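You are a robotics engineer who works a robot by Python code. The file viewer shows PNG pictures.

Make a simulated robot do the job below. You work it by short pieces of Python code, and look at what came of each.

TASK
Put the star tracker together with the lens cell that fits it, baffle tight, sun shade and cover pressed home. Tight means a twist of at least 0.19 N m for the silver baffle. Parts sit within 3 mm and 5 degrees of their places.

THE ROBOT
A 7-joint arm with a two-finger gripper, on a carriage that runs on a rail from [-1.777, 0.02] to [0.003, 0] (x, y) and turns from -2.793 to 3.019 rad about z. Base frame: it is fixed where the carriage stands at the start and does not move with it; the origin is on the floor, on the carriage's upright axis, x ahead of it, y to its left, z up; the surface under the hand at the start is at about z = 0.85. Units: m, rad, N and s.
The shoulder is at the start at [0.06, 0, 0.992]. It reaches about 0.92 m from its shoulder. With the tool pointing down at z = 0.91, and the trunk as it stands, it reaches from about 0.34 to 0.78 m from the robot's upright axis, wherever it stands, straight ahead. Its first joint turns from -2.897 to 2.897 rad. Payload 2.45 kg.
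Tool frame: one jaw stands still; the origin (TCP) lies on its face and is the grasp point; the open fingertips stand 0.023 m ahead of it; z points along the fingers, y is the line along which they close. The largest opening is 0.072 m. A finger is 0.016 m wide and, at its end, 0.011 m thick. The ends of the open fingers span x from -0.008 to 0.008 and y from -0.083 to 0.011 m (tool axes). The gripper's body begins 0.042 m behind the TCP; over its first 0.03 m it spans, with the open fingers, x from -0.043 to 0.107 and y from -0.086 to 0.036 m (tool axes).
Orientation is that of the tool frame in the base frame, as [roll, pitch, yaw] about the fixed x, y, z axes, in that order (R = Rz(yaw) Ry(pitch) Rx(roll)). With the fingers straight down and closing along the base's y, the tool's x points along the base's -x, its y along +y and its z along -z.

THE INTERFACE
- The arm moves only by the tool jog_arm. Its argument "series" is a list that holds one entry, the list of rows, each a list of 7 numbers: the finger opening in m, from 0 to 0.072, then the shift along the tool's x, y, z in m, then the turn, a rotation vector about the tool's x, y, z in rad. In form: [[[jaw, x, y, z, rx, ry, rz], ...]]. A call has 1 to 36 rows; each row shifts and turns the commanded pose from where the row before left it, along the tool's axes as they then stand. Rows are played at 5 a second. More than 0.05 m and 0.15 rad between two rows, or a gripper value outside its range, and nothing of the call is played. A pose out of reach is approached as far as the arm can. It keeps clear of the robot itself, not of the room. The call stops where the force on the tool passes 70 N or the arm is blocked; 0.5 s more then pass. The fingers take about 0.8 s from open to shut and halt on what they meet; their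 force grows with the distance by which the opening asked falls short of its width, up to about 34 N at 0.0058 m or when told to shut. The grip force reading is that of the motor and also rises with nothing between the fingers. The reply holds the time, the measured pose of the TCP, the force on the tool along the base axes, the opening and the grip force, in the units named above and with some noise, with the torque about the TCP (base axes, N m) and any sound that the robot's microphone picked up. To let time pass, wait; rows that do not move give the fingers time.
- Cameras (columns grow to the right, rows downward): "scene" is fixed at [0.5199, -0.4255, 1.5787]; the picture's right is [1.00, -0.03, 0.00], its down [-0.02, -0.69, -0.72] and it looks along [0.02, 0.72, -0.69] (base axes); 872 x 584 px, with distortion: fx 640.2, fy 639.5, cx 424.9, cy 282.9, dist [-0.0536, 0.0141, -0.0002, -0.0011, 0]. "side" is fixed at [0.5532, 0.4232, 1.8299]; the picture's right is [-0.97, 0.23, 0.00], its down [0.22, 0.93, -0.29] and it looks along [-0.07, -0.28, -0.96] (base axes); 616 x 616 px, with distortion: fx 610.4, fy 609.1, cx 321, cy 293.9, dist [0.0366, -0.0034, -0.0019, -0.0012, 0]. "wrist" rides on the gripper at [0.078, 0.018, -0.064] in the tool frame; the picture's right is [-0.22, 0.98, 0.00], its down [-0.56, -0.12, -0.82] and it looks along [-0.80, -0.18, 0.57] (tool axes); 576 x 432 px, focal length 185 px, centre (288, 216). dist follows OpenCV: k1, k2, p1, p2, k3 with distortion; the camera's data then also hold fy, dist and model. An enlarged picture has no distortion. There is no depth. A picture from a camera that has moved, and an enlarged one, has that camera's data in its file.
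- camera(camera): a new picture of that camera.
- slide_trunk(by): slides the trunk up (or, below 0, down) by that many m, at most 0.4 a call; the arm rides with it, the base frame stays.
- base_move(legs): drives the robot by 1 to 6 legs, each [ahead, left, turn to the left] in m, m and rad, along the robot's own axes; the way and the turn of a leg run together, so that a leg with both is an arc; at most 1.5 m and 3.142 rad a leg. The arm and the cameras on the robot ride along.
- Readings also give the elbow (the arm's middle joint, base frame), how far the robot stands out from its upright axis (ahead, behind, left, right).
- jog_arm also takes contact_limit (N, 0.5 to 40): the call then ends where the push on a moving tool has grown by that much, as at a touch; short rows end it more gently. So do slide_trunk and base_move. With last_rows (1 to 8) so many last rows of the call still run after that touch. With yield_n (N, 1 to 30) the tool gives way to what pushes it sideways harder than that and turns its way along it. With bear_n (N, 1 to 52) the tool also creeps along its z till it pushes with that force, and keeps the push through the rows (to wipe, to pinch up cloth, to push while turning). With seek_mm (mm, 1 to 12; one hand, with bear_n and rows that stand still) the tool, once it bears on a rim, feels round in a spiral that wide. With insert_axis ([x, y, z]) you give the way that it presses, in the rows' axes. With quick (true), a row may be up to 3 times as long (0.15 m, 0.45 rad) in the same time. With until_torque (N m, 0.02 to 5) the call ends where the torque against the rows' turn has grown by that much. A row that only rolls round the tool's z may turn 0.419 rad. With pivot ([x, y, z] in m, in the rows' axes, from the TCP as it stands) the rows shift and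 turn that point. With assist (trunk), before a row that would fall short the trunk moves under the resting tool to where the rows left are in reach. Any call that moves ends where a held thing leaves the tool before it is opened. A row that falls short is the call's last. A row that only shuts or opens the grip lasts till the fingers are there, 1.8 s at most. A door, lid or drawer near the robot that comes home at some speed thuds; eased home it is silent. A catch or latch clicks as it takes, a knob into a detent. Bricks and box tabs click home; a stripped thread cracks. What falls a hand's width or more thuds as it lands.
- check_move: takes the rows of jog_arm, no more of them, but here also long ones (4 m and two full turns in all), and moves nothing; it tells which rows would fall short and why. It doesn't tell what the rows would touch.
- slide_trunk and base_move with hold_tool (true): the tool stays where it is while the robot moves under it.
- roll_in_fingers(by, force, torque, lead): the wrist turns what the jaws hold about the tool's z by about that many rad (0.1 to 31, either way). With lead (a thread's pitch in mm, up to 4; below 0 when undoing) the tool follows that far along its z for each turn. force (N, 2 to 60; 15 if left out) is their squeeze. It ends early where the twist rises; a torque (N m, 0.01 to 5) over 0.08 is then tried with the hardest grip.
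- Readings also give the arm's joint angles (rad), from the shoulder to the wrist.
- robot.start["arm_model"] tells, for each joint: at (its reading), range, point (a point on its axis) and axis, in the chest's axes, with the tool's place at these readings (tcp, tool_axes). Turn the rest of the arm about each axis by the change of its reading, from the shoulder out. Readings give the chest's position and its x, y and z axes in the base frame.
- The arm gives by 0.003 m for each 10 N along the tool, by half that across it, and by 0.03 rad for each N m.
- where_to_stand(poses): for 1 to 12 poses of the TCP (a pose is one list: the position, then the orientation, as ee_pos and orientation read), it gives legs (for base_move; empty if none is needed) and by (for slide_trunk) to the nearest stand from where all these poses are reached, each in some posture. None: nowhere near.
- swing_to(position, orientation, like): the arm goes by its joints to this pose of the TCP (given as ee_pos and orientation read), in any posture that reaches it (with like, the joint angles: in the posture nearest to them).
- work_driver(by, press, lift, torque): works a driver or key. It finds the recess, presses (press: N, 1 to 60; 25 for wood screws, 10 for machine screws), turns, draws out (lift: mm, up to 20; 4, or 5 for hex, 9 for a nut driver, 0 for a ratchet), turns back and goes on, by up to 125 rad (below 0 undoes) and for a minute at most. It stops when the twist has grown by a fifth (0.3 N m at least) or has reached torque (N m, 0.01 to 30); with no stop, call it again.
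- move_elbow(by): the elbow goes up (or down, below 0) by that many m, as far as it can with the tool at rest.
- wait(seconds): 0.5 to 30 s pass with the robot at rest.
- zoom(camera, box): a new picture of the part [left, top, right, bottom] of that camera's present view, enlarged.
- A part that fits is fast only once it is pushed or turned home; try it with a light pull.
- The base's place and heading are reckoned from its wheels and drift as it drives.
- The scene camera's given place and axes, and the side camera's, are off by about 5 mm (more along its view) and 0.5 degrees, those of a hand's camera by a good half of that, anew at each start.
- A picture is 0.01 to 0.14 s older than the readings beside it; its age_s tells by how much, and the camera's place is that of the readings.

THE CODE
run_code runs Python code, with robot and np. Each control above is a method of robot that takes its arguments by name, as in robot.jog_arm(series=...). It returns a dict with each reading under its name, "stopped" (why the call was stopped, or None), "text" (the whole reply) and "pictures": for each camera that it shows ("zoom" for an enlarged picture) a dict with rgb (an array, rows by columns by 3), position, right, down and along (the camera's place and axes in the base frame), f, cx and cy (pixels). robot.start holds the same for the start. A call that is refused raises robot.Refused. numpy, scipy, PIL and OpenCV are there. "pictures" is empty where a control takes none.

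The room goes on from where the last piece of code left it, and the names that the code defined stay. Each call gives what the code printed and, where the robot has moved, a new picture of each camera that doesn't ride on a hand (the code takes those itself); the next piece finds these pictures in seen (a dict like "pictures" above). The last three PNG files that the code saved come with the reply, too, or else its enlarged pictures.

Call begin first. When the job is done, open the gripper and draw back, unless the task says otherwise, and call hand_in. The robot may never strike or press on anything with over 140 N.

Request:
begin()

```text
The code runs in /workdir/runs/start0.
clock: 0.0
ee_pos: [0.4449, 0.1651, 1.1862]
orientation: [-3.14, -0.001, 3.142]
contact_force: [0.0, 0.3, 0.2]
torque: [0.01, -0.01, -0.01]
gripper_width: 0.0721
grasp_force: 0.1
joint angles: [-0.508, 0.138, -0.122, 1.618, -0.483, 1.66, -0.115]
elbow: [0.1421, 0.0391, 1.3932]
trunk travel left (down, up): [-0.475, 0.115]
robot x, y, heading: [0.0019, 0.0012, 0.002]
stands out: [0.493, 1.989, 0.229, 0.218]
chest position: [0.0007, 0.0005, 0.992]
chest axes: [[1.0, 0.0, 0.0], [0.0, 1.0, 0.0], [0.0, 0.0, 1.0]]
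at 0 s; pictures: scene, side
```

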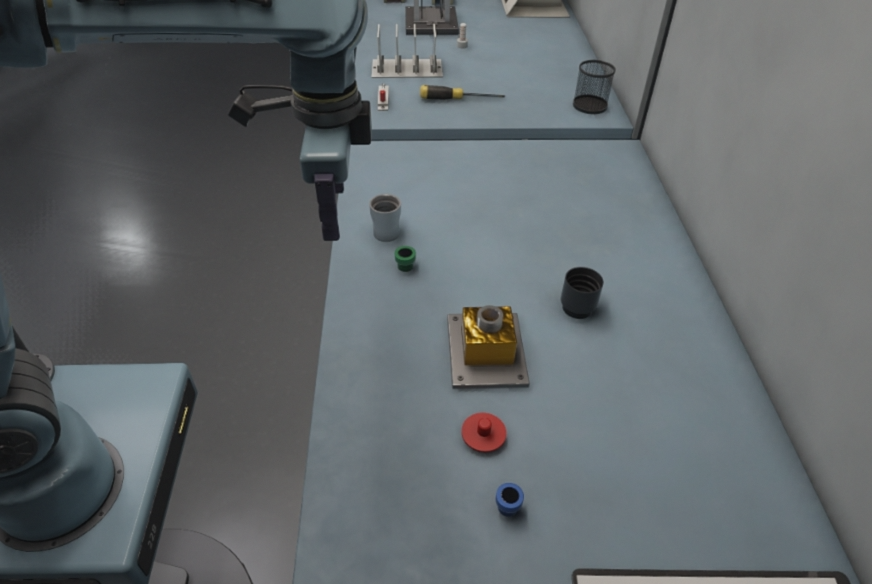

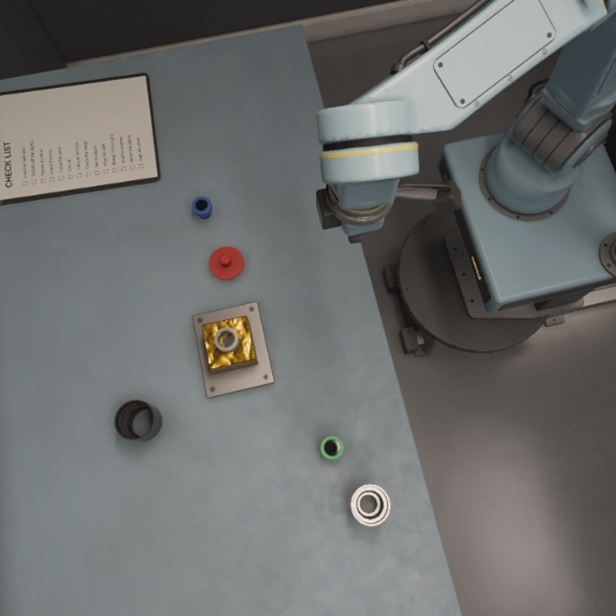

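```python
from PIL import Image
import numpy as np, cv2
print(robot.start.keys())
print(robot.start['arm_model'])
def save(p,name):
    Image.fromarray(np.asarray(p['rgb']).astype(np.uint8)).save(name)
def zoom(cam,box,name=None):
    r=robot.zoom(camera=cam,box=box)
    p=r['pictures']['zoom']
    if name: save(p,name)
    return p
z1=zoom('scene',[430,290,550,400],'z1.png')
z2=zoom('scene',[350,180,450,280],'z2.png')
z3=zoom('scene',[440,400,560,530],'z3.png')
print({k:v for k,v in z1.items() if k!='rgb'}, z1['rgb'].shape)
```

```text
dict_keys(['stopped', 'text', 'clock', 'ee_pos', 'orientation', 'contact_force', 'torque', 'gripper_width', 'grasp_force', 'joint angles', 'elbow', 'trunk travel left (down, up)', 'robot x, y, heading', 'stands out', 'chest position', 'chest axes', 'pictures', 'arm_model'])
{'at': [-0.50841, 0.13771, -0.12165, 1.61792, -0.48381, 1.66051, -0.11572], 'range': [[-2.86234, 2.86234], [-1.46608, 2.05949], [-2.56563, 2.56563], [0.03491, 2.56563], [-2.86234, 2.86234], [-2.86234, 2.86234], [-3.00197, 3.00197]], 'point': [[0.06, 0.0, -0.1684], [0.06, 0.0, 0.0], [0.0746, 0.0082, 0.1206], [0.1438, 0.0414, 0.3968], [0.2446, 0.0829, 0.4155], [0.4454, 0.1643, 0.3752], [0.4454, 0.1643, 0.3052]], 'axis': [[0.0, 0.0, -1.0], [-0.4868, 0.8735, 0.0], [0.12, 0.0669, 0.9905], [-0.3782, 0.9256, -0.0167], [0.9112, 0.3691, -0.1829], [0.1001, 0.8601, -0.5001], [0.0001, 0.0, -1.0]], 'slides': [False, False, False, False, False, False, False], 'tcp': [0.4454, 0.1643, 0.1936], 'tool_axes': [[-1.0, 0.0001, -0.0001], [0.0001, 1.0, 0.0], [0.0001, 0.0, -1.0]]}
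{'position': array([ 0.5199, -0.4255,  1.5787]), 'right': array([ 0.9996, -0.0272,  0.    ]), 'down': array([-0.0189, -0.6929, -0.7208]), 'along': array([ 0.0196,  0.7205, -0.6931]), 'f': 3377.8, 'cx': 90.8, 'cy': -37.8, 'age_s': 0.048} (583, 872, 3)
at 0 s; pictures: z1.png, z2.png, z3.png
```

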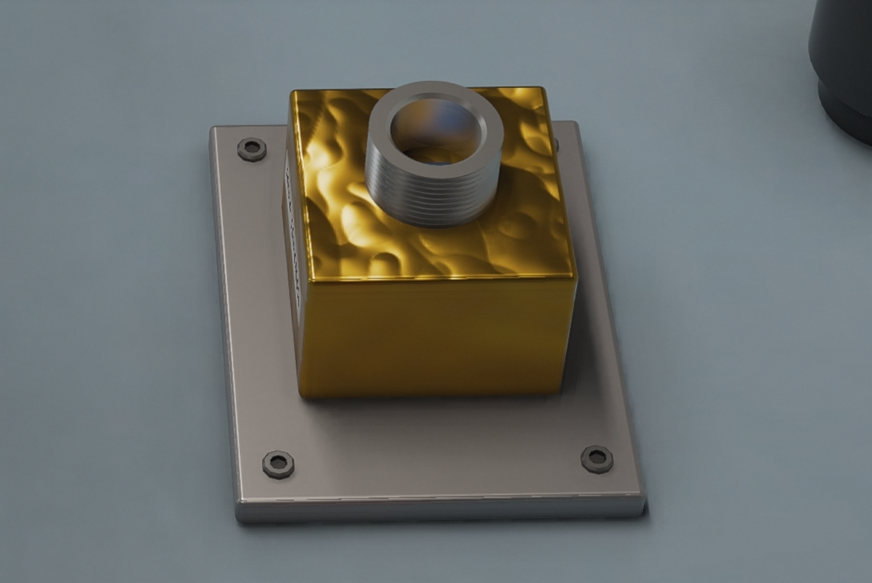

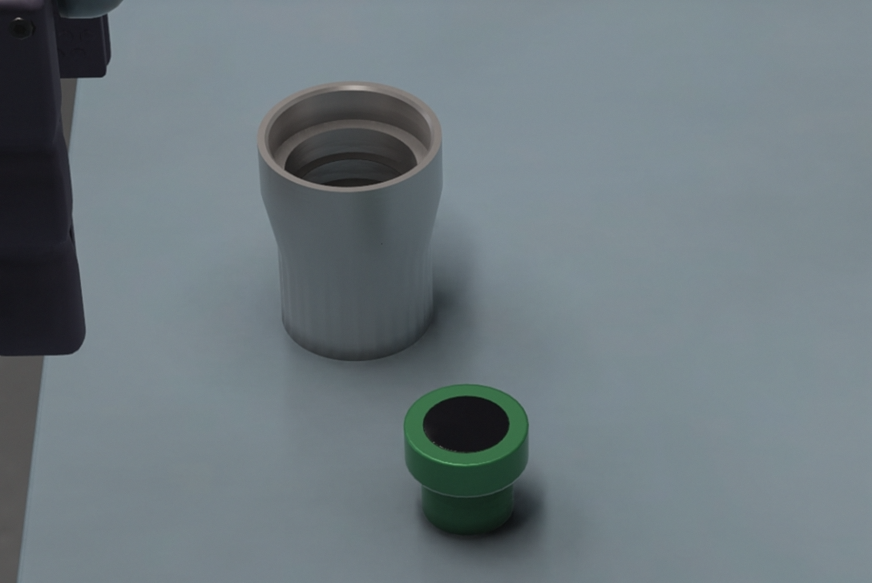

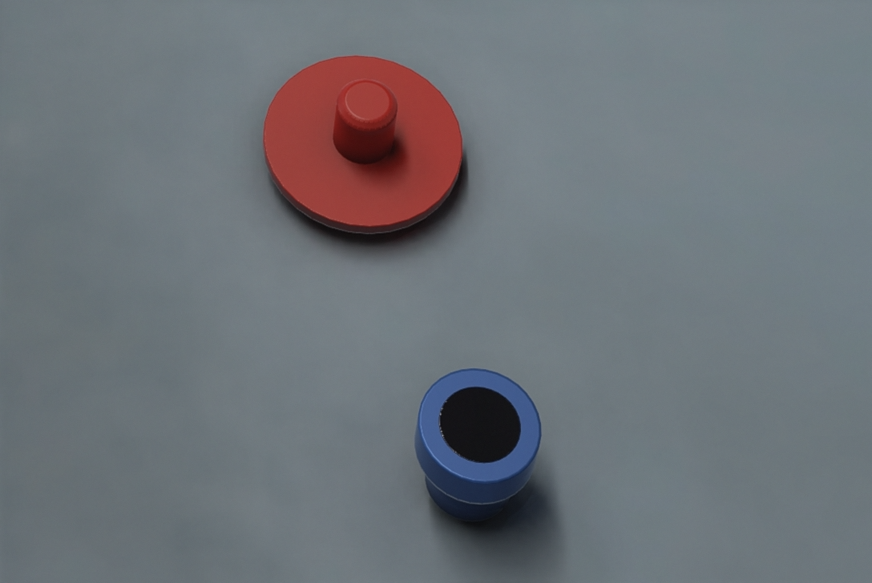

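```python
z4=zoom('scene',[530,250,630,330],'z1.png')
z5=zoom('side',[180,290,290,400],'z2.png')
z6=zoom('side',[300,420,410,530],'z3.png')
```

```text
at 0 s; pictures: z1.png, z2.png, z3.png
```

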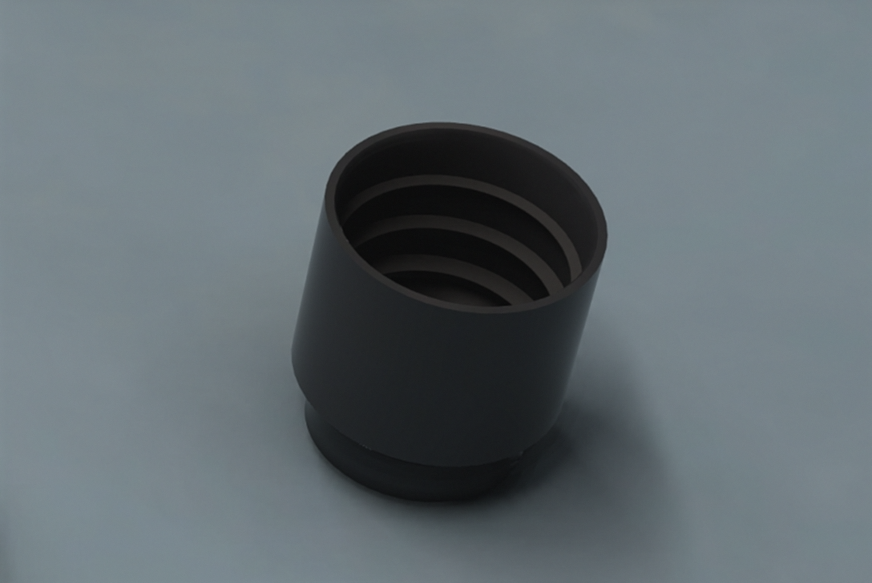

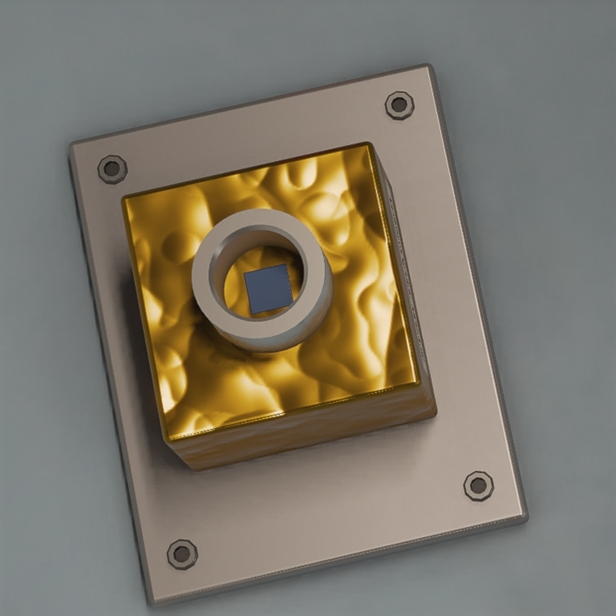

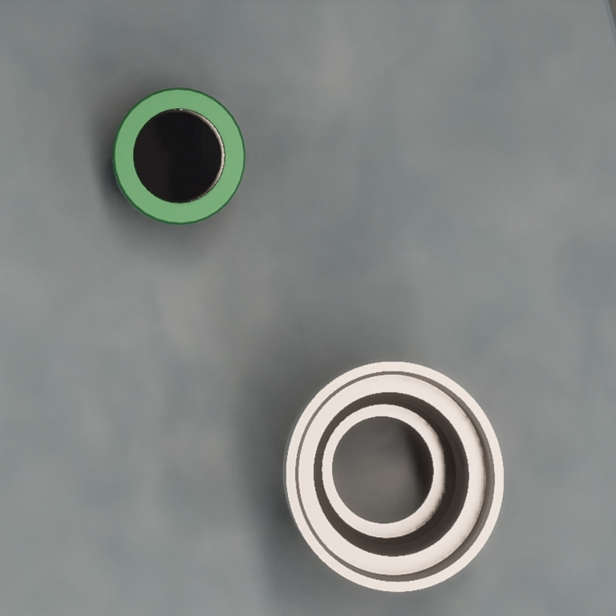

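```python
z7=zoom('side',[0,60,170,230],'z1.png')
z8=zoom('side',[165,185,270,290],'z2.png')
z9=zoom('side',[88,370,190,472],'z3.png')
```

```text
at 0 s; pictures: z1.png, z2.png, z3.png
```

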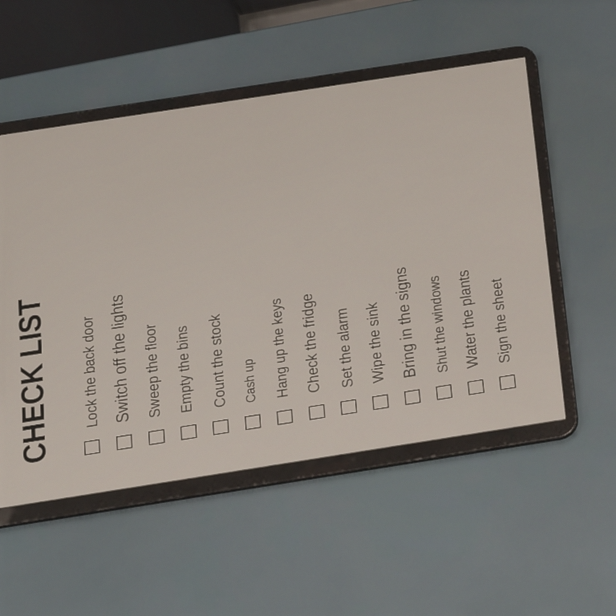

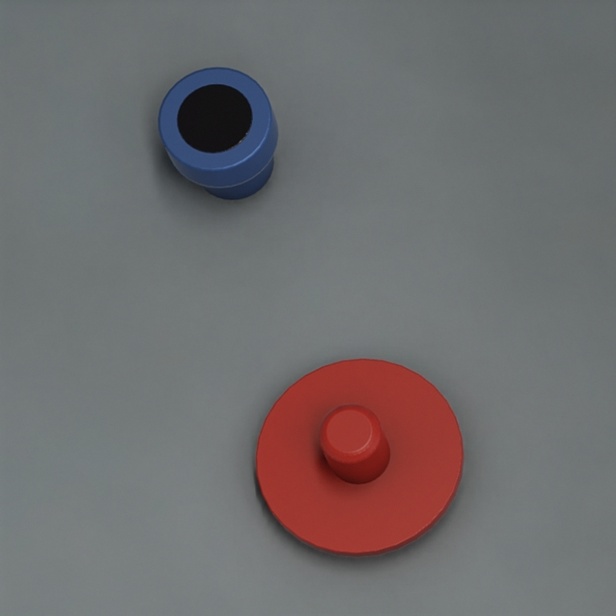

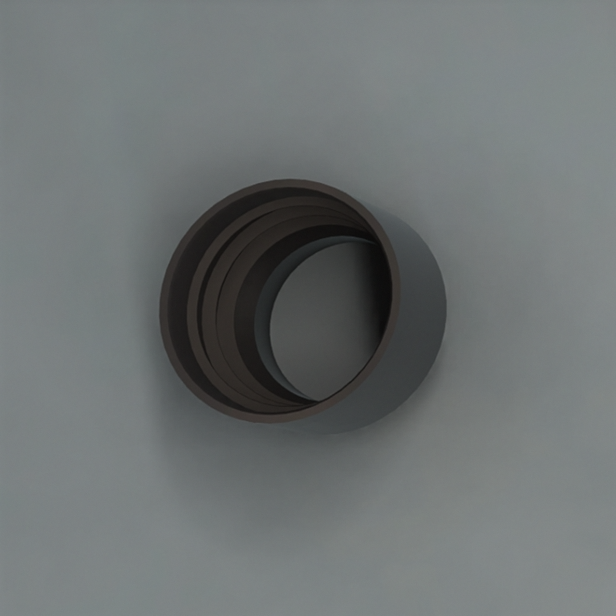

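```python
def ray(p,u,v):
    d=np.array(p['along'])+np.array(p['right'])*(u-p['cx'])/p['f']+np.array(p['down'])*(v-p['cy'])/p['f']
    return np.array(p['position']),d/np.linalg.norm(d)
def atz(p,u,v,z):
    o,d=ray(p,u,v); return o+d*(z-o[2])/d[2]
def proj(p,X):
    X=np.atleast_2d(X)-np.array(p['position'])
    w=X@np.array(p['along'])
    return np.stack([p['cx']+p['f']*(X@np.array(p['right']))/w,p['cy']+p['f']*(X@np.array(p['down']))/w],-1)
def tri(*obs):
    A=np.zeros((3,3));b=np.zeros(3)
    for p,u,v in obs:
        o,d=ray(p,u,v);M=np.eye(3)-np.outer(d,d);A+=M;b+=M@o
    X=np.linalg.solve(A,b)
    return X,[np.linalg.norm(np.cross(X-ray(*o)[0],ray(*o)[1])) for o in obs]
np.set_printoptions(precision=4,suppress=True)
print('neck',tri((z1,435,130),(z5,258,273)))
print('green',tri((z2,466,424),(z6,179,156)))
print('baffle',tri((z2,350,136),(z6,395,476)))
print('blue',tri((z3,480,424),(z8,215,118)))
print('cover knob',tri((z3,367,101),(z8,349,430)))
print('cover disc',tri((z3,364,141),(z8,360,455)))
print('shade',tri((z4,466,217),(z9,280,301)))
print('screws',tri((z1,278,463),(z5,399,104)),tri((z1,597,458),(z5,112,168)),tri((z1,251,148),(z5,479,485)))
print('box',tri((z1,309,281),(z5,372,143)),tri((z1,577,277),(z5,123,198)),tri((z1,292,91),(z5,420,383)),tri((z1,545,87),(z5,169,441)))
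r=robot.camera(camera='wrist'); w=r['pictures']['wrist']; save(w,'w.png')
print({k:v for k,v in w.items() if k!='rgb'})
```

```text
neck (array([0.6371, 0.1906, 0.922 ]), [np.float64(0.008498141950026078), np.float64(0.008498141950025963)])
green (array([0.5174, 0.3816, 0.8732]), [np.float64(0.0086397298721076), np.float64(0.008639729872107834)])
baffle (array([0.4839, 0.4727, 0.908 ]), [np.float64(0.0084676546998204), np.float64(0.008467654699820346)])
blue (array([ 0.6387, -0.0603,  0.8761]), [np.float64(0.007820356896039646), np.float64(0.0078203568960394)])
cover knob (array([0.6188, 0.043 , 0.8742]), [np.float64(0.00815479615470169), np.float64(0.008154796154701785)])
cover disc (array([0.619 , 0.0429, 0.8533]), [np.float64(0.007907185425481628), np.float64(0.007907185425481543)])
shade (array([0.7928, 0.2765, 0.9053]), [np.float64(0.008965625155837719), np.float64(0.008965625155837579)])
screws (array([0.5937, 0.1324, 0.8547]), [np.float64(0.00842695160509368), np.float64(0.008426951605093744)]) (array([0.6797, 0.1323, 0.8544]), [np.float64(0.00860586561776236), np.float64(0.008605865617762483)]) (array([0.5939, 0.2486, 0.8536]), [np.float64(0.008678615345687785), np.float64(0.008678615345687526)])
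box (array([0.6013, 0.1558, 0.9017]), [np.float64(0.008103280124869217), np.float64(0.008103280124869189)]) (array([0.6722, 0.1556, 0.9017]), [np.float64(0.008129787392753976), np.float64(0.008129787392754051)]) (array([0.6019, 0.2258, 0.9012]), [np.float64(0.008229961446693227), np.float64(0.008229961446693421)]) (array([0.6723, 0.2259, 0.9011]), [np.float64(0.00795133316728182), np.float64(0.007951333167282047)])
{'position': array([0.3667, 0.1823, 1.2511]), 'right': array([0.2186, 0.9758, 0.0007]), 'down': array([ 0.5589, -0.1258,  0.8196]), 'along': array([ 0.7999, -0.1788, -0.5729]), 'f': 184.6, 'cx': 288.0, 'cy': 216.0, 'age_s': 0.033}
at 0 s; pictures: w.png
```

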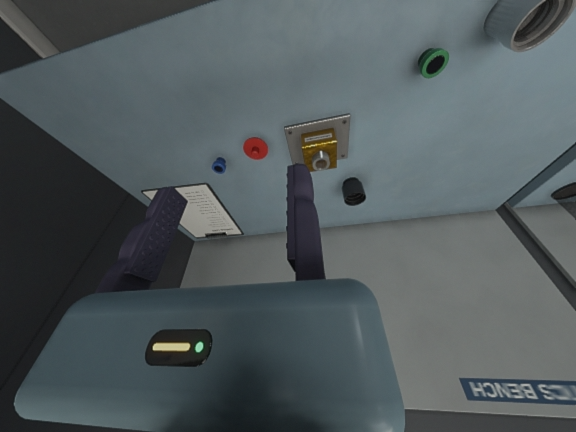

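```python
a=zoom('wrist',[275,105,365,175],'z1.png')
b=zoom('wrist',[400,0,576,100],'z2.png')
c=zoom('wrist',[320,160,390,215],'z3.png')
print({k:v for k,v in a.items() if k!='rgb'})
```

```text
{'position': array([0.3667, 0.1823, 1.2511]), 'right': array([0.2186, 0.9758, 0.0007]), 'down': array([ 0.5589, -0.1258,  0.8196]), 'along': array([ 0.7999, -0.1788, -0.5729]), 'f': 1139.0, 'cx': 90.5, 'cy': 685.0, 'age_s': 0.033}
at 0 s; pictures: z1.png, z2.png, z3.png
```

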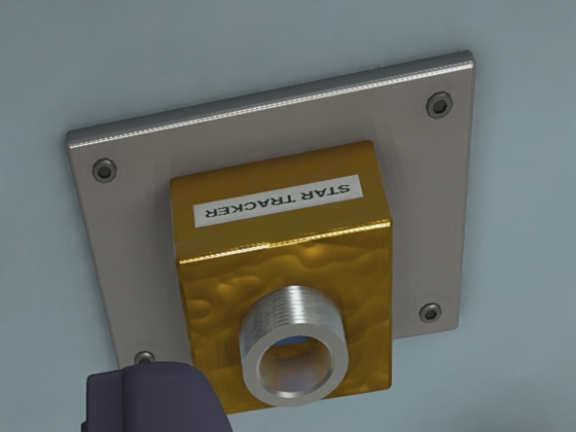

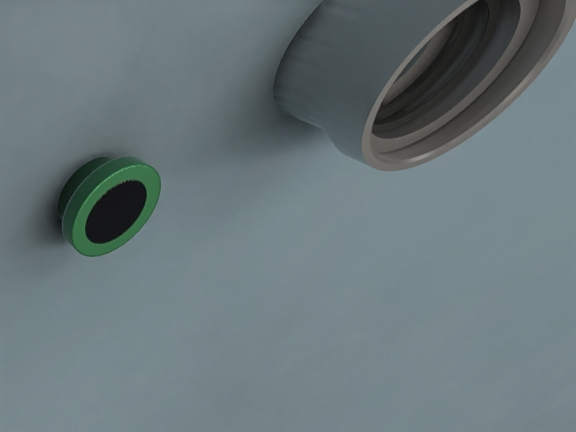

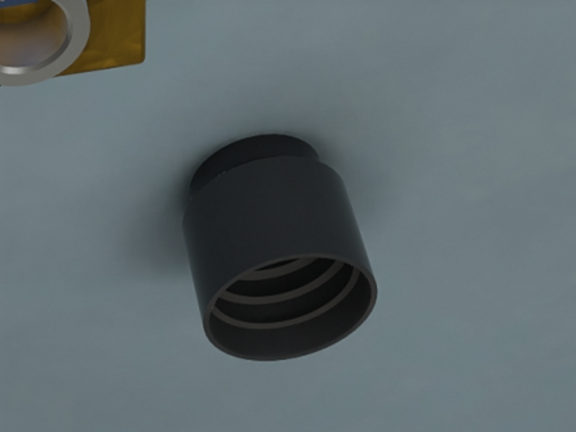

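```python
from scipy.spatial.transform import Rotation as Rot
import pickle,time
R0=np.diag([-1.,1,-1])
def Rz(a): return Rot.from_euler('z',a).as_matrix()
def Rd(yaw): return Rz(np.radians(yaw))@R0
S={'r':robot.start,'jaw':0.072}
def upd(r):
    if 'ee_pos' in r: S['r']=r
    return r
def pose(r=None):
    r=r or S['r']
    return np.array(r['ee_pos'],float),Rot.from_euler('xyz',r['orientation']).as_matrix()
def brief(r=None):
    r=r or S['r']
    p,R=pose(r); e=Rot.from_matrix(R@R0.T).as_euler('xyz',degrees=True)
    print('t',r['clock'],'p',p,'rpy',np.round(e,2),'F',r['contact_force'],'T',r['torque'],'w',r['gripper_width'],'g',r['grasp_force'],'stop',r['stopped'])
def rows_to(p0,Ra,p1,Rb,jaw,step=0.03,rstep=0.12,nmin=1):
    rv=Rot.from_matrix(Ra.T@Rb).as_rotvec()
    n=int(max(nmin,np.ceil(np.linalg.norm(p1-p0)/step),np.ceil(np.linalg.norm(rv)/rstep)))
    rows=[];R=Ra.copy();dR=Rot.from_rotvec(rv/n).as_matrix()
    for i in range(n):
        rows.append([float(jaw)]+[float(x) for x in R.T@((p1-p0)/n)]+[float(x) for x in rv/n]); R=R@dR
    return rows
def jog(rows,**k):
    return upd(robot.jog_arm(series=[rows],**k))
def goto(p1,Rb=None,jaw=None,step=0.03,rstep=0.12,fix=1,quiet=False,**k):
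    if jaw is not None: S['jaw']=jaw
    p0,Ra=pose(); p1=np.array(p1,float)
    if Rb is None: Rb=S.get('R',Ra)
    S['R']=Rb
    rows=rows_to(p0,Ra,p1,Rb,S['jaw'],step,rstep)
    for i in range(0,len(rows),36):
        r=jog(rows[i:i+36],**k)
        if r['stopped']: 
            print(r['text']);return r
    for j in range(fix):
        p0,Ra=pose()
        if np.linalg.norm(p0-p1)<0.0003 and Rot.from_matrix(Ra.T@Rb).magnitude()<0.003: break
        r=jog(rows_to(p0,Ra,p1,Rb,S['jaw'],step,rstep),**k)
    if not quiet: brief(r)
    return r
def cam(c,name=None):
    r=upd(robot.camera(camera=c)); p=r['pictures'][c]; p=dict(p); p['pose']=pose(r) if 'ee_pos' in r else pose()
    if name: save(p,name)
    return p
def zoom(c,box,name=None):
    r=upd(robot.zoom(camera=c,box=[int(round(x)) for x in box])); p=dict(r['pictures']['zoom']); p['pose']=pose(r) if 'ee_pos' in r else pose(); p['cam']=c
    if name: save(p,name)
    return p
r=goto([0.60,0.19,1.06],Rd(0))
print(r['text'])
w=cam('wrist','w.png')
```

```text
t 2.5 p [0.6014 0.19   1.0598] rpy [-0.09  0.06  0.02] F [1.2, -0.1, -0.2] T [0.0, 0.01, -0.06] w 0.0721 g 0.1 stop None
clock: 2.5
ee_pos: [0.6014, 0.19, 1.0598]
orientation: [-3.14, -0.001, 3.142]
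contact_force: [1.2, -0.1, -0.2]
torque: [0.0, 0.01, -0.06]
gripper_width: 0.0721
grasp_force: 0.1
joint angles: [-0.408, 0.583, -0.12, 1.319, -0.356, 1.475, -0.14]
elbow: [0.2945, 0.098, 1.3104]
joints allow a turn about the tool's z of: [4.712, -3.142]
trunk travel left (down, up): [-0.475, 0.115]
robot x, y, heading: [0.0019, 0.0012, 0.002]
stands out: [0.65, 1.989, 0.247, 0.218]
chest position: [0.0007, 0.0004, 0.992]
chest axes: [[1.0, 0.0, 0.0], [0.0, 1.0, 0.0001], [0.0, -0.0001, 1.0]]
at 3 s; pictures: scene, side, w.png
```

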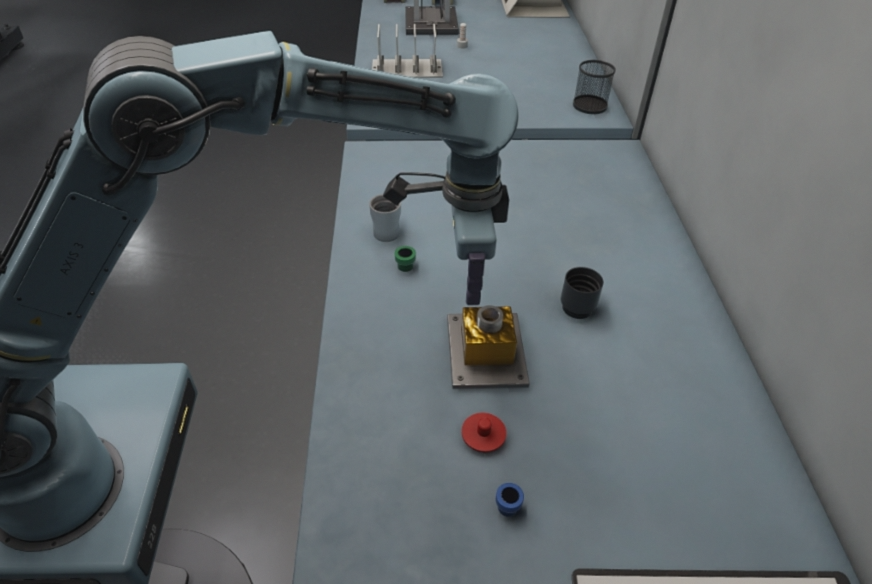

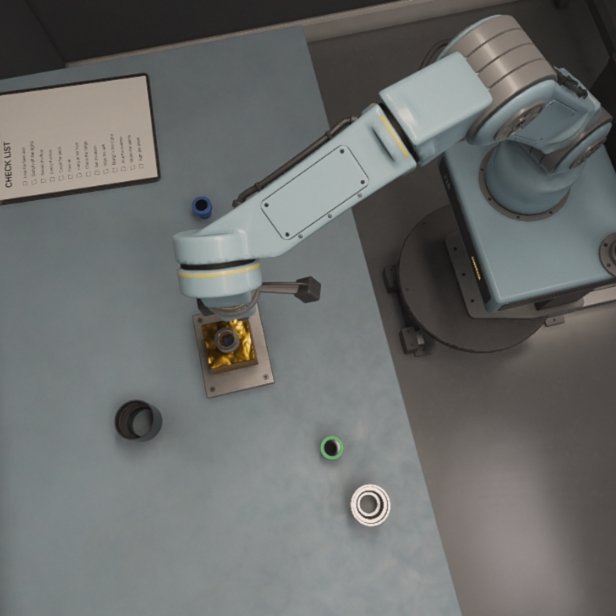

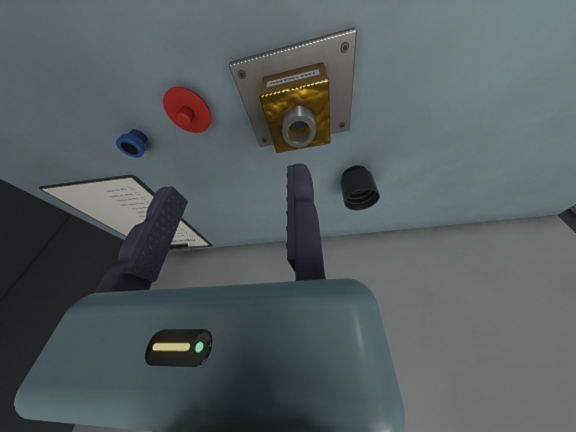

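```python
F0={'s1':[0.5937,0.1324,0.8547],'s2':[0.6797,0.1323,0.8544],'s3':[0.5939,0.2486,0.8536],'s4':[0.6799,0.2486,0.8536],
    'green':[0.5174,0.3816,0.8732],'blue':[0.6387,-0.0603,0.8761],'neck':[0.6371,0.1906,0.922]}
def zoom_at(c,base,X,rad,name=None,minhalf=None):
    uv=proj(base,X)[0]; d=(np.array(X)-base['position'])@base['along']
    if d<=0: return None
    H,W=base['rgb'].shape[:2]
    ang=np.hypot(uv[0]-base['cx'],uv[1]-base['cy'])/base['f']
    h=max(base['f']*rad/d*np.sqrt(1+ang**2),H/12 if minhalf is None else minhalf); wv=h*W/H
    if not(0<uv[0]<W and 0<uv[1]<H): return None
    u=np.clip(uv[0],wv,W-wv); v=np.clip(uv[1],h,H-h)
    return zoom(c,[u-wv,v-h,u+wv,v+h],name)
t=time.time()
ims=[]
for k,X in F0.items():
    z=zoom_at('wrist',w,X,0.02)
    if z is None: continue
    im=np.ascontiguousarray(z['rgb']).copy(); uv=proj(z,X)[0]; cv2.circle(im,(int(uv[0]),int(uv[1])),3,(255,0,0),-1); ims.append(im)
print(time.time()-t, S['r']['clock'])
def mosaic(ims,name,cols=3,scale=1):
    H=max(i.shape[0] for i in ims);W=max(i.shape[1] for i in ims)
    n=len(ims);rows=(n+cols-1)//cols
    M=np.zeros((rows*H,cols*W,3),np.uint8)
    for i,im in enumerate(ims): M[(i//cols)*H:(i//cols)*H+im.shape[0],(i%cols)*W:(i%cols)*W+im.shape[1]]=im
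    if scale!=1: M=cv2.resize(M,None,fx=scale,fy=scale,interpolation=cv2.INTER_AREA if scale<1 else cv2.INTER_CUBIC)
    Image.fromarray(M).save(name)
mosaic(ims,'m.png')
```

```text
5.384335279464722 2.5
at 3 s; pictures: m.png
```

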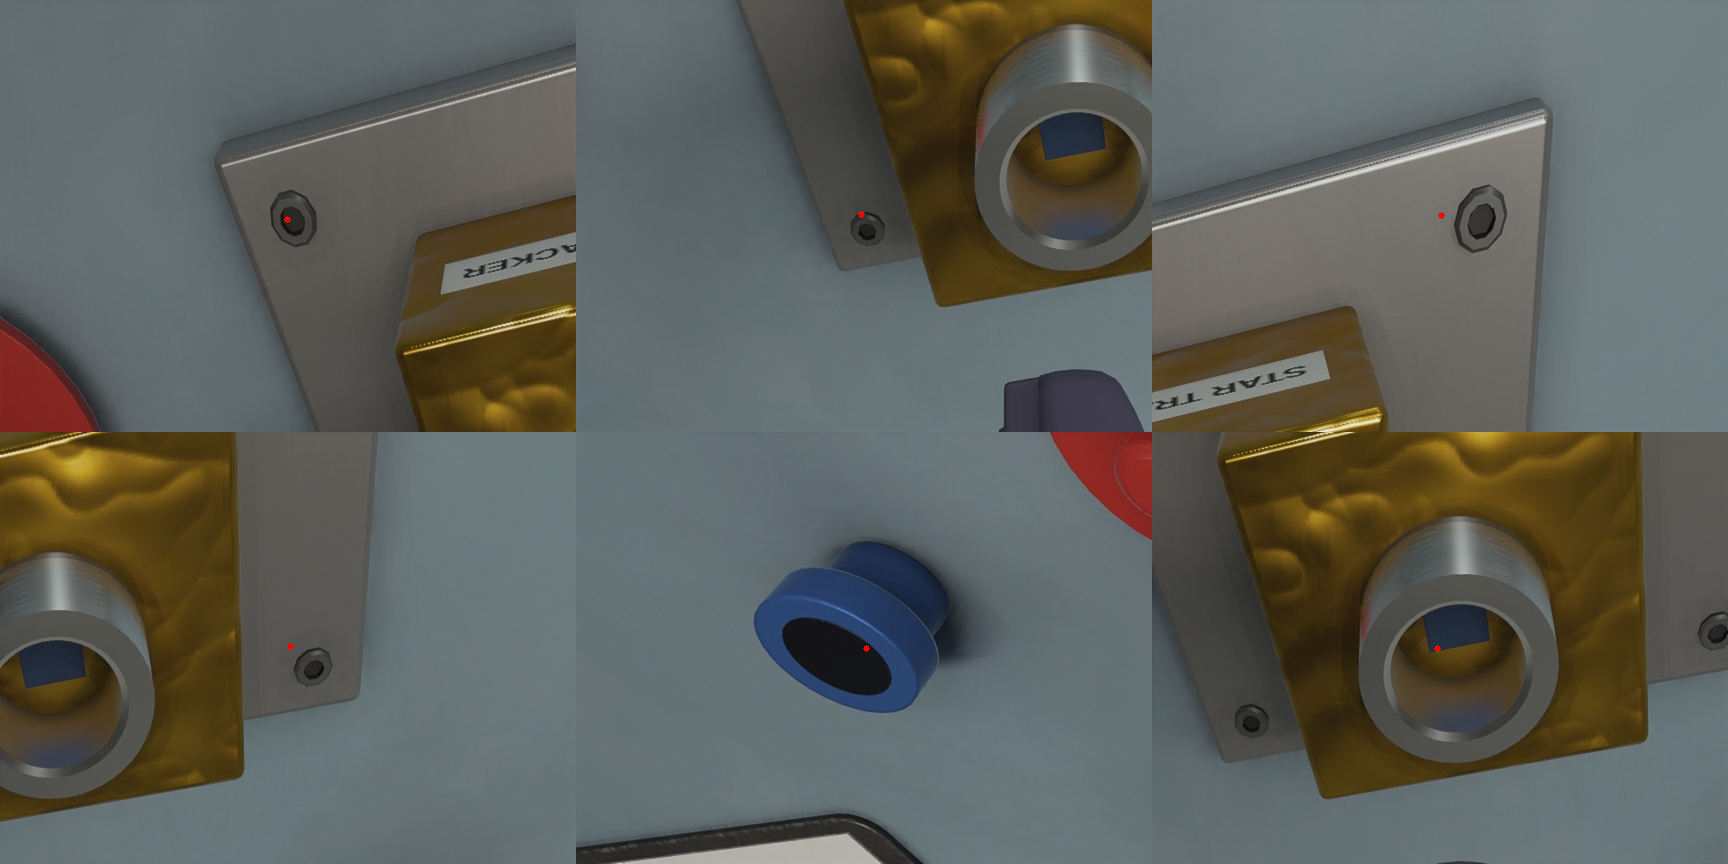

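```python
views=[]
def collect(keys=None):
    w=cam('wrist'); d={'w':w,'z':{},'pose':pose()}
    for k,X in F0.items():
        if keys and k not in keys: continue
        z=zoom_at('wrist',w,X,0.02)
        if z is not None: d['z'][k]=z
    views.append(d); return d
collect()
for P,y in [([0.63,0.15,1.03],50),([0.66,0.20,1.05],100),([0.66,0.22,1.06],160)]:
    goto(P,Rd(y)); print(S['r']['joint angles']); collect()
mosaic([v['w']['rgb'] for v in views],'m.png',cols=2)
```

```text
t 5.0 p [0.6302 0.1491 1.0305] rpy [ 0.15 -0.17 49.88] F [-0.7, -0.2, 0.7] T [0.01, 0.01, 0.0] w 0.0721 g 0.0 stop None
[-0.206, 0.642, 0.084, 1.304, -0.454, 1.415, -0.986]
t 7.8 p [0.6602 0.1999 1.0498] rpy [ 0.09 -0.23 99.61] F [0.6, 0.3, -0.2] T [0.0, 0.01, 0.0] w 0.0721 g 0.0 stop None
[-0.208, 0.773, 0.251, 1.009, -0.674, 1.651, -1.812]
t 10.6 p [0.6582 0.2201 1.0608] rpy [  0.09   0.17 160.06] F [-1.0, -0.1, 0.0] T [0.01, -0.01, -0.01] w 0.0721 g 0.0 stop None
[-0.173, 0.803, 0.424, 0.953, -0.836, 1.728, -2.805]
at 11 s; pictures: scene, side, m.png
```

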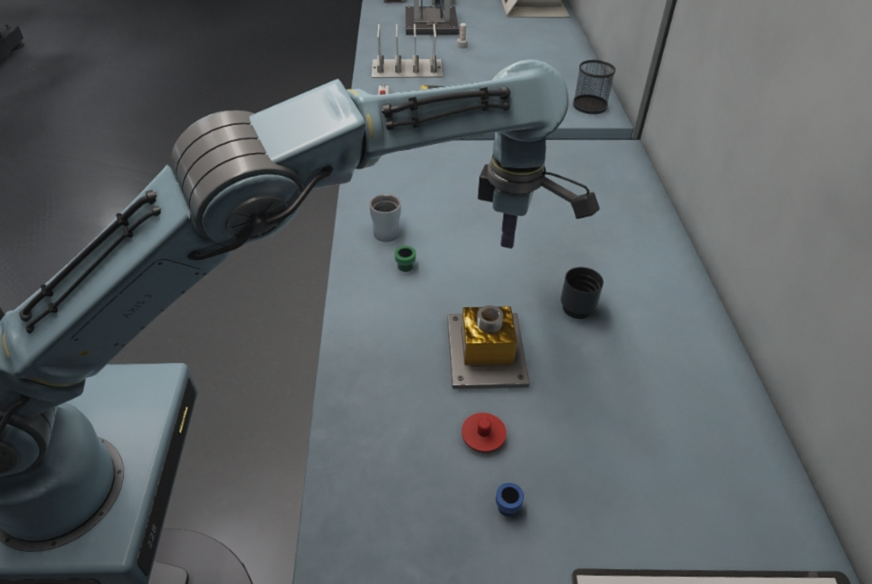

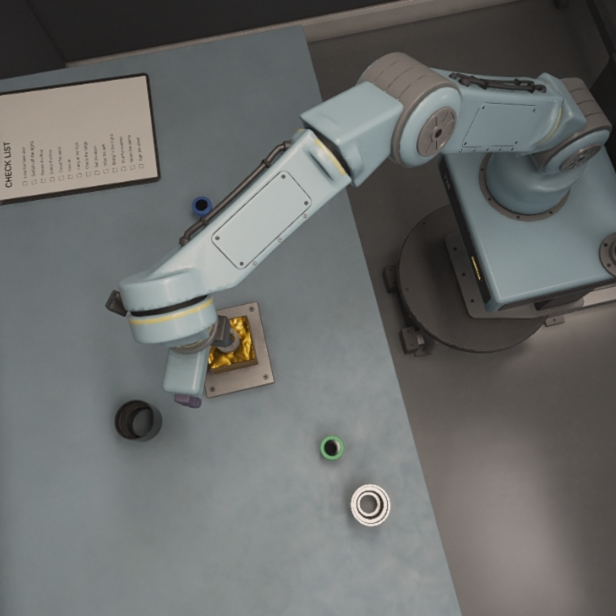

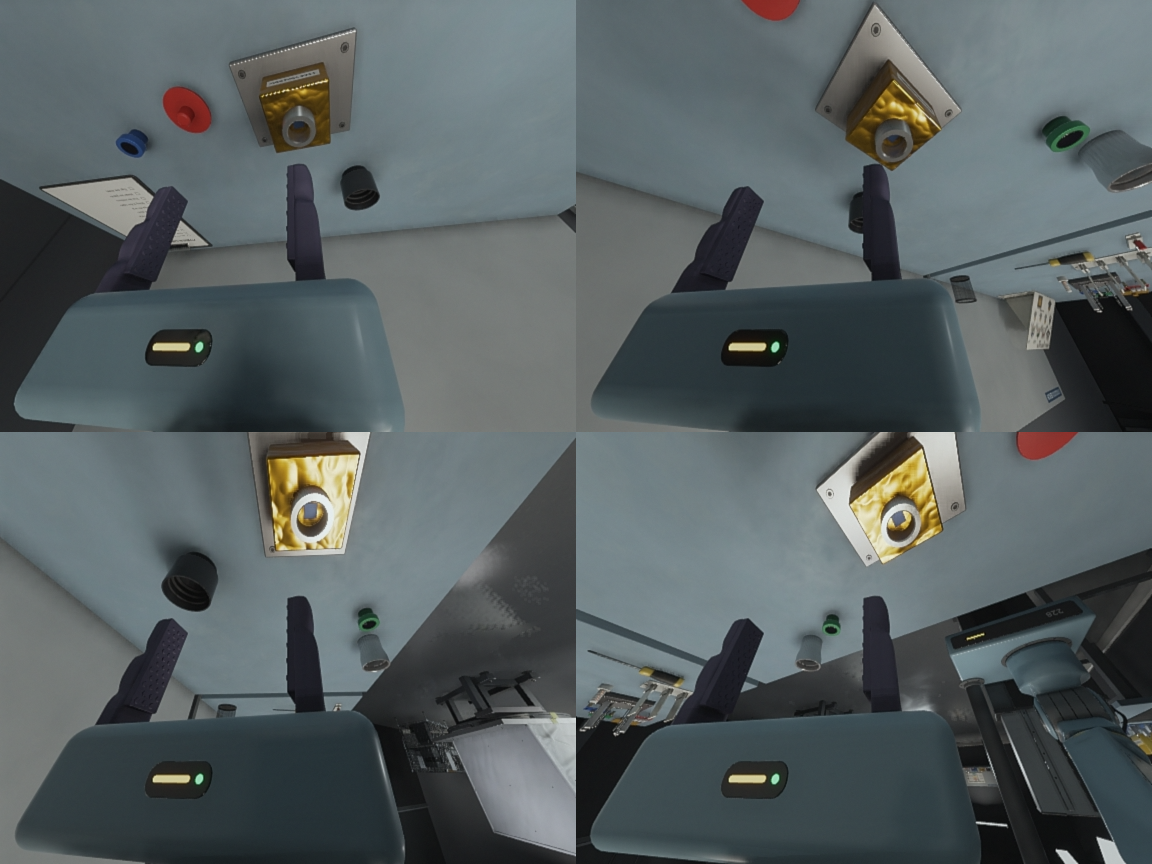

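```python
for P,y in [([0.62,0.08,1.04],95),([0.56,0.20,1.00],0),([0.59,0.25,1.03],-45),([0.62,0.29,1.04],-95),([0.66,0.25,1.05],-145)]:
    goto(P,Rd(y)); print(S['r']['joint angles']); collect()
mosaic([v['w']['rgb'] for v in views[4:]],'m.png',cols=3)
```

```text
t 13.4 p [0.6209 0.0814 1.0381] rpy [-0.03  0.   95.37] F [-0.6, 0.5, -0.8] T [-0.03, 0.0, -0.02] w 0.0721 g 0.0 stop None
[0.003, 0.585, 0.241, 1.398, -0.539, 1.391, -1.805]
t 17.3 p [0.5576 0.1988 0.9997] rpy [-0.21  0.17 -0.03] F [0.0, 0.9, -0.2] T [0.03, 0.01, 0.01] w 0.0721 g 0.0 stop None
[-0.457, 0.543, -0.112, 1.585, -0.265, 1.203, -0.003]
t 19.5 p [0.5892 0.2506 1.0311] rpy [  0.21  -0.23 -45.01] F [-0.1, -0.2, -1.7] T [-0.02, -0.02, -0.04] w 0.0721 g 0.0 stop None
[-0.616, 0.642, -0.3, 1.326, -0.215, 1.414, 0.686]
t 22.0 p [0.6188 0.2893 1.0406] rpy [  0.03  -0.06 -95.03] F [-0.3, -1.0, 0.5] T [0.0, 0.0, 0.0] w 0.0721 g 0.0 stop None
[-0.714, 0.798, -0.51, 1.056, -0.127, 1.639, 1.433]
t 24.8 p [0.6605 0.2493 1.0485] rpy [  -0.03   -0.11 -144.88] F [-0.3, 0.4, 0.4] T [-0.02, -0.02, 0.04] w 0.0721 g 0.1 stop None
[-0.667, 0.902, -0.716, 0.894, -0.028, 1.812, 2.089]
at 25 s; pictures: scene, side, m.png
```

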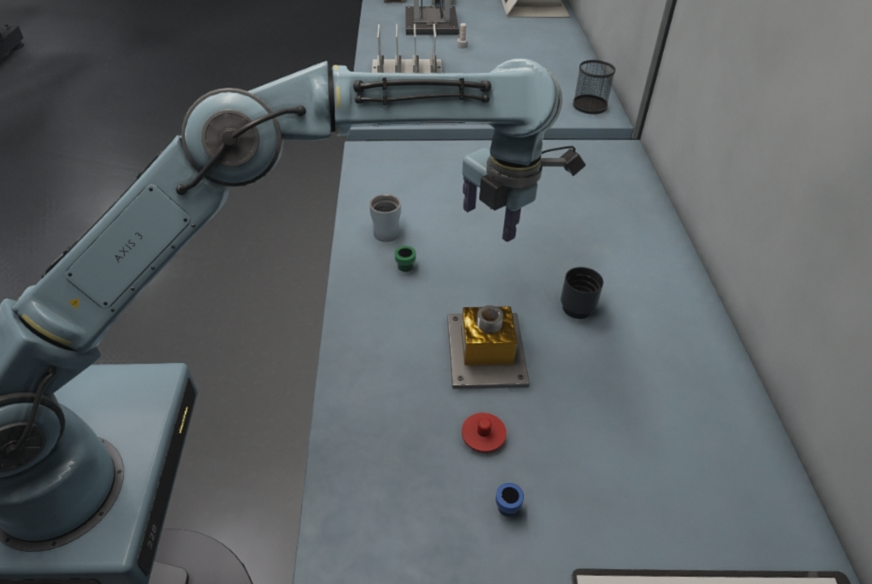

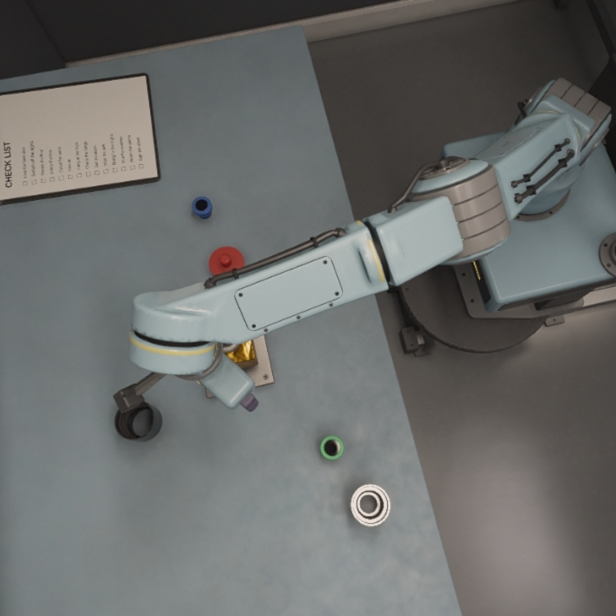

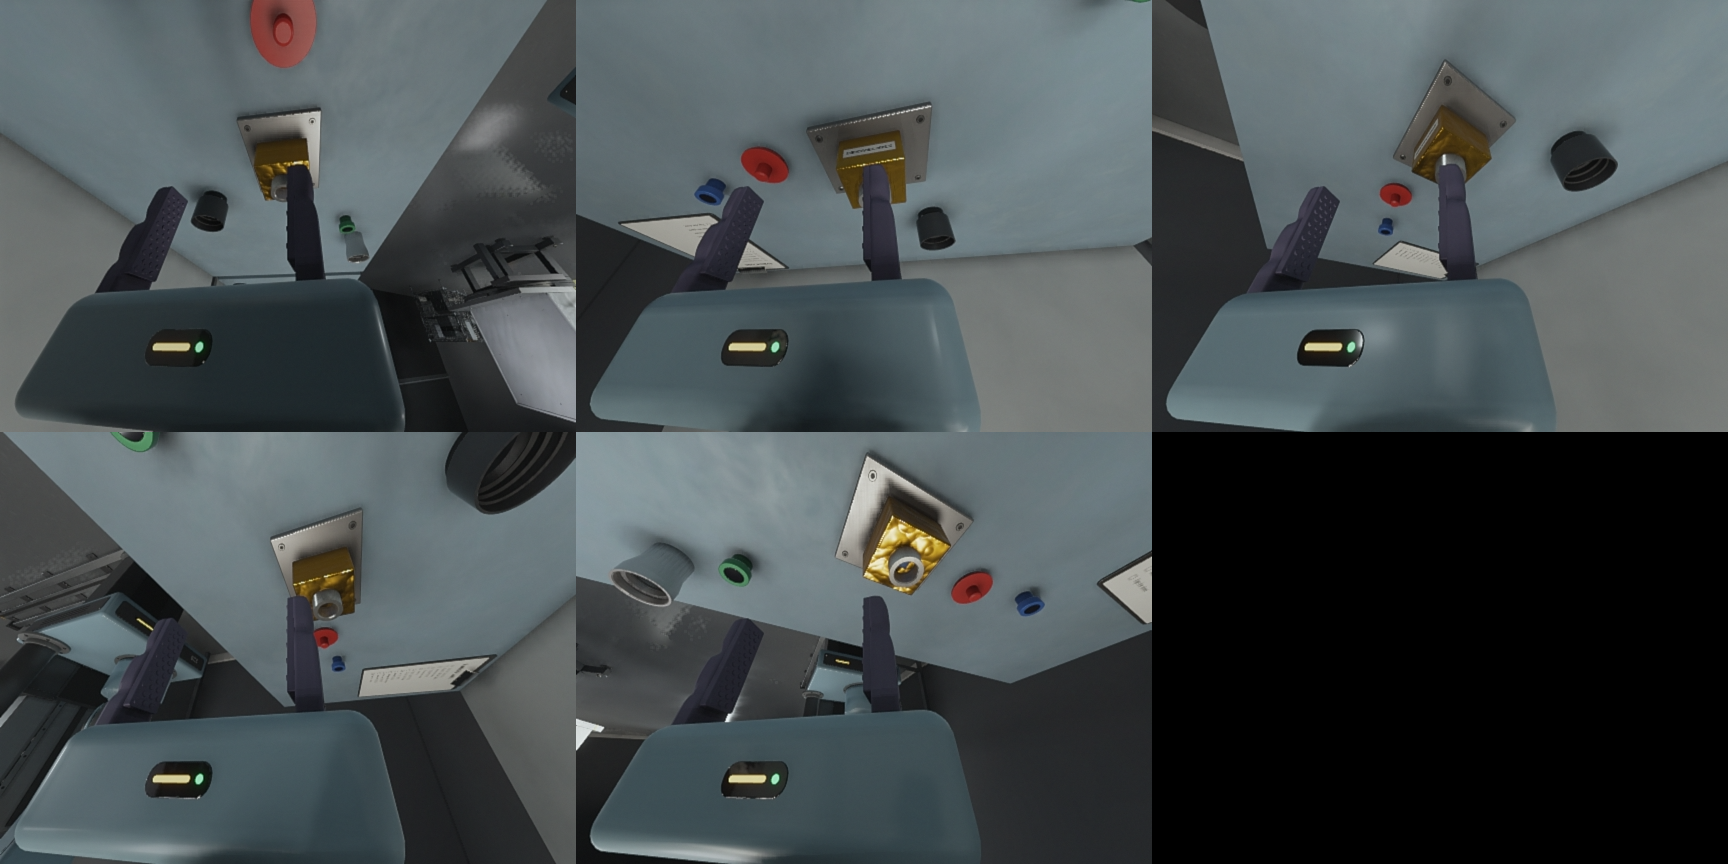

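```python
from scipy import ndimage as ndi
def dark_blob(z,X,rad,search,kind):
    im=z['rgb'].astype(np.float32); g=cv2.GaussianBlur(im.max(2) if kind=='lens' else im.mean(2),(0,0),0.8)
    uv=proj(z,X)[0]
    th=np.linspace(0,2*np.pi,24,endpoint=False)
    c=proj(z,np.array(X)+rad*np.stack([np.cos(th),np.sin(th),0*th],1)); A0=cv2.contourArea(c.astype(np.float32))
    d=(np.array(X)-z['position'])@z['along']; sp=search*z['f']/d*1.3
    best=None
    for t in np.arange(15,170,3):
        lab,n=ndi.label(g<t)
        if n==0: continue
        ar=np.bincount(lab.ravel())
        for i in np.where((ar>0.55*A0)&(ar<1.5*A0))[0]:
            if i==0: continue
            m=ndi.binary_fill_holes(lab==i); ys,xs=np.nonzero(m); cx,cy=xs.mean(),ys.mean()
            if np.hypot(cx-uv[0],cy-uv[1])>sp: continue
            mm=np.zeros(g.shape,np.uint8); cv2.fillPoly(mm,[np.round(c-c.mean(0)+[cx,cy]).astype(np.int32)],1)
            iou=(m&(mm>0)).sum()/(m|(mm>0)).sum()
            if best is None or iou>best[0]: best=(iou,cx,cy,m.sum()/A0)
    return best
obs=[];ims=[]
t=time.time()
for vi,v in enumerate(views):
    for k,z in v['z'].items():
        if k=='neck': continue
        kind='lens' if k in('green','blue') else 'screw'
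        b=dark_blob(z,F0[k],0.0115 if kind=='lens' else 0.0021,0.012,kind)
        if b is None or b[0]<0.6: print(vi,k,None if b is None else b[0]); continue
        obs.append((vi,k,z,b[1],b[2],b[0]))
        im=np.ascontiguousarray(z['rgb']).copy(); cv2.circle(im,(int(b[1]),int(b[2])),2,(255,0,0),-1)
        cr=cv2.getRectSubPix(im,(160,160),(b[1],b[2])); cv2.putText(cr,f'{len(obs)-1}:{vi}{k} {b[0]:.2f} {b[3]:.2f}',(2,12),0,0.4,(255,255,0),1); ims.append(cr)
mosaic(ims,'m.png',cols=8); print(time.time()-t)
```

```text
1 s4 0.5283018867924528
4 s3 None
4 s4 None
6 s2 None
7 s1 None
7 green None
8 s1 0.09309309309309309
39.473920583724976
at 25 s; pictures: m.png
```

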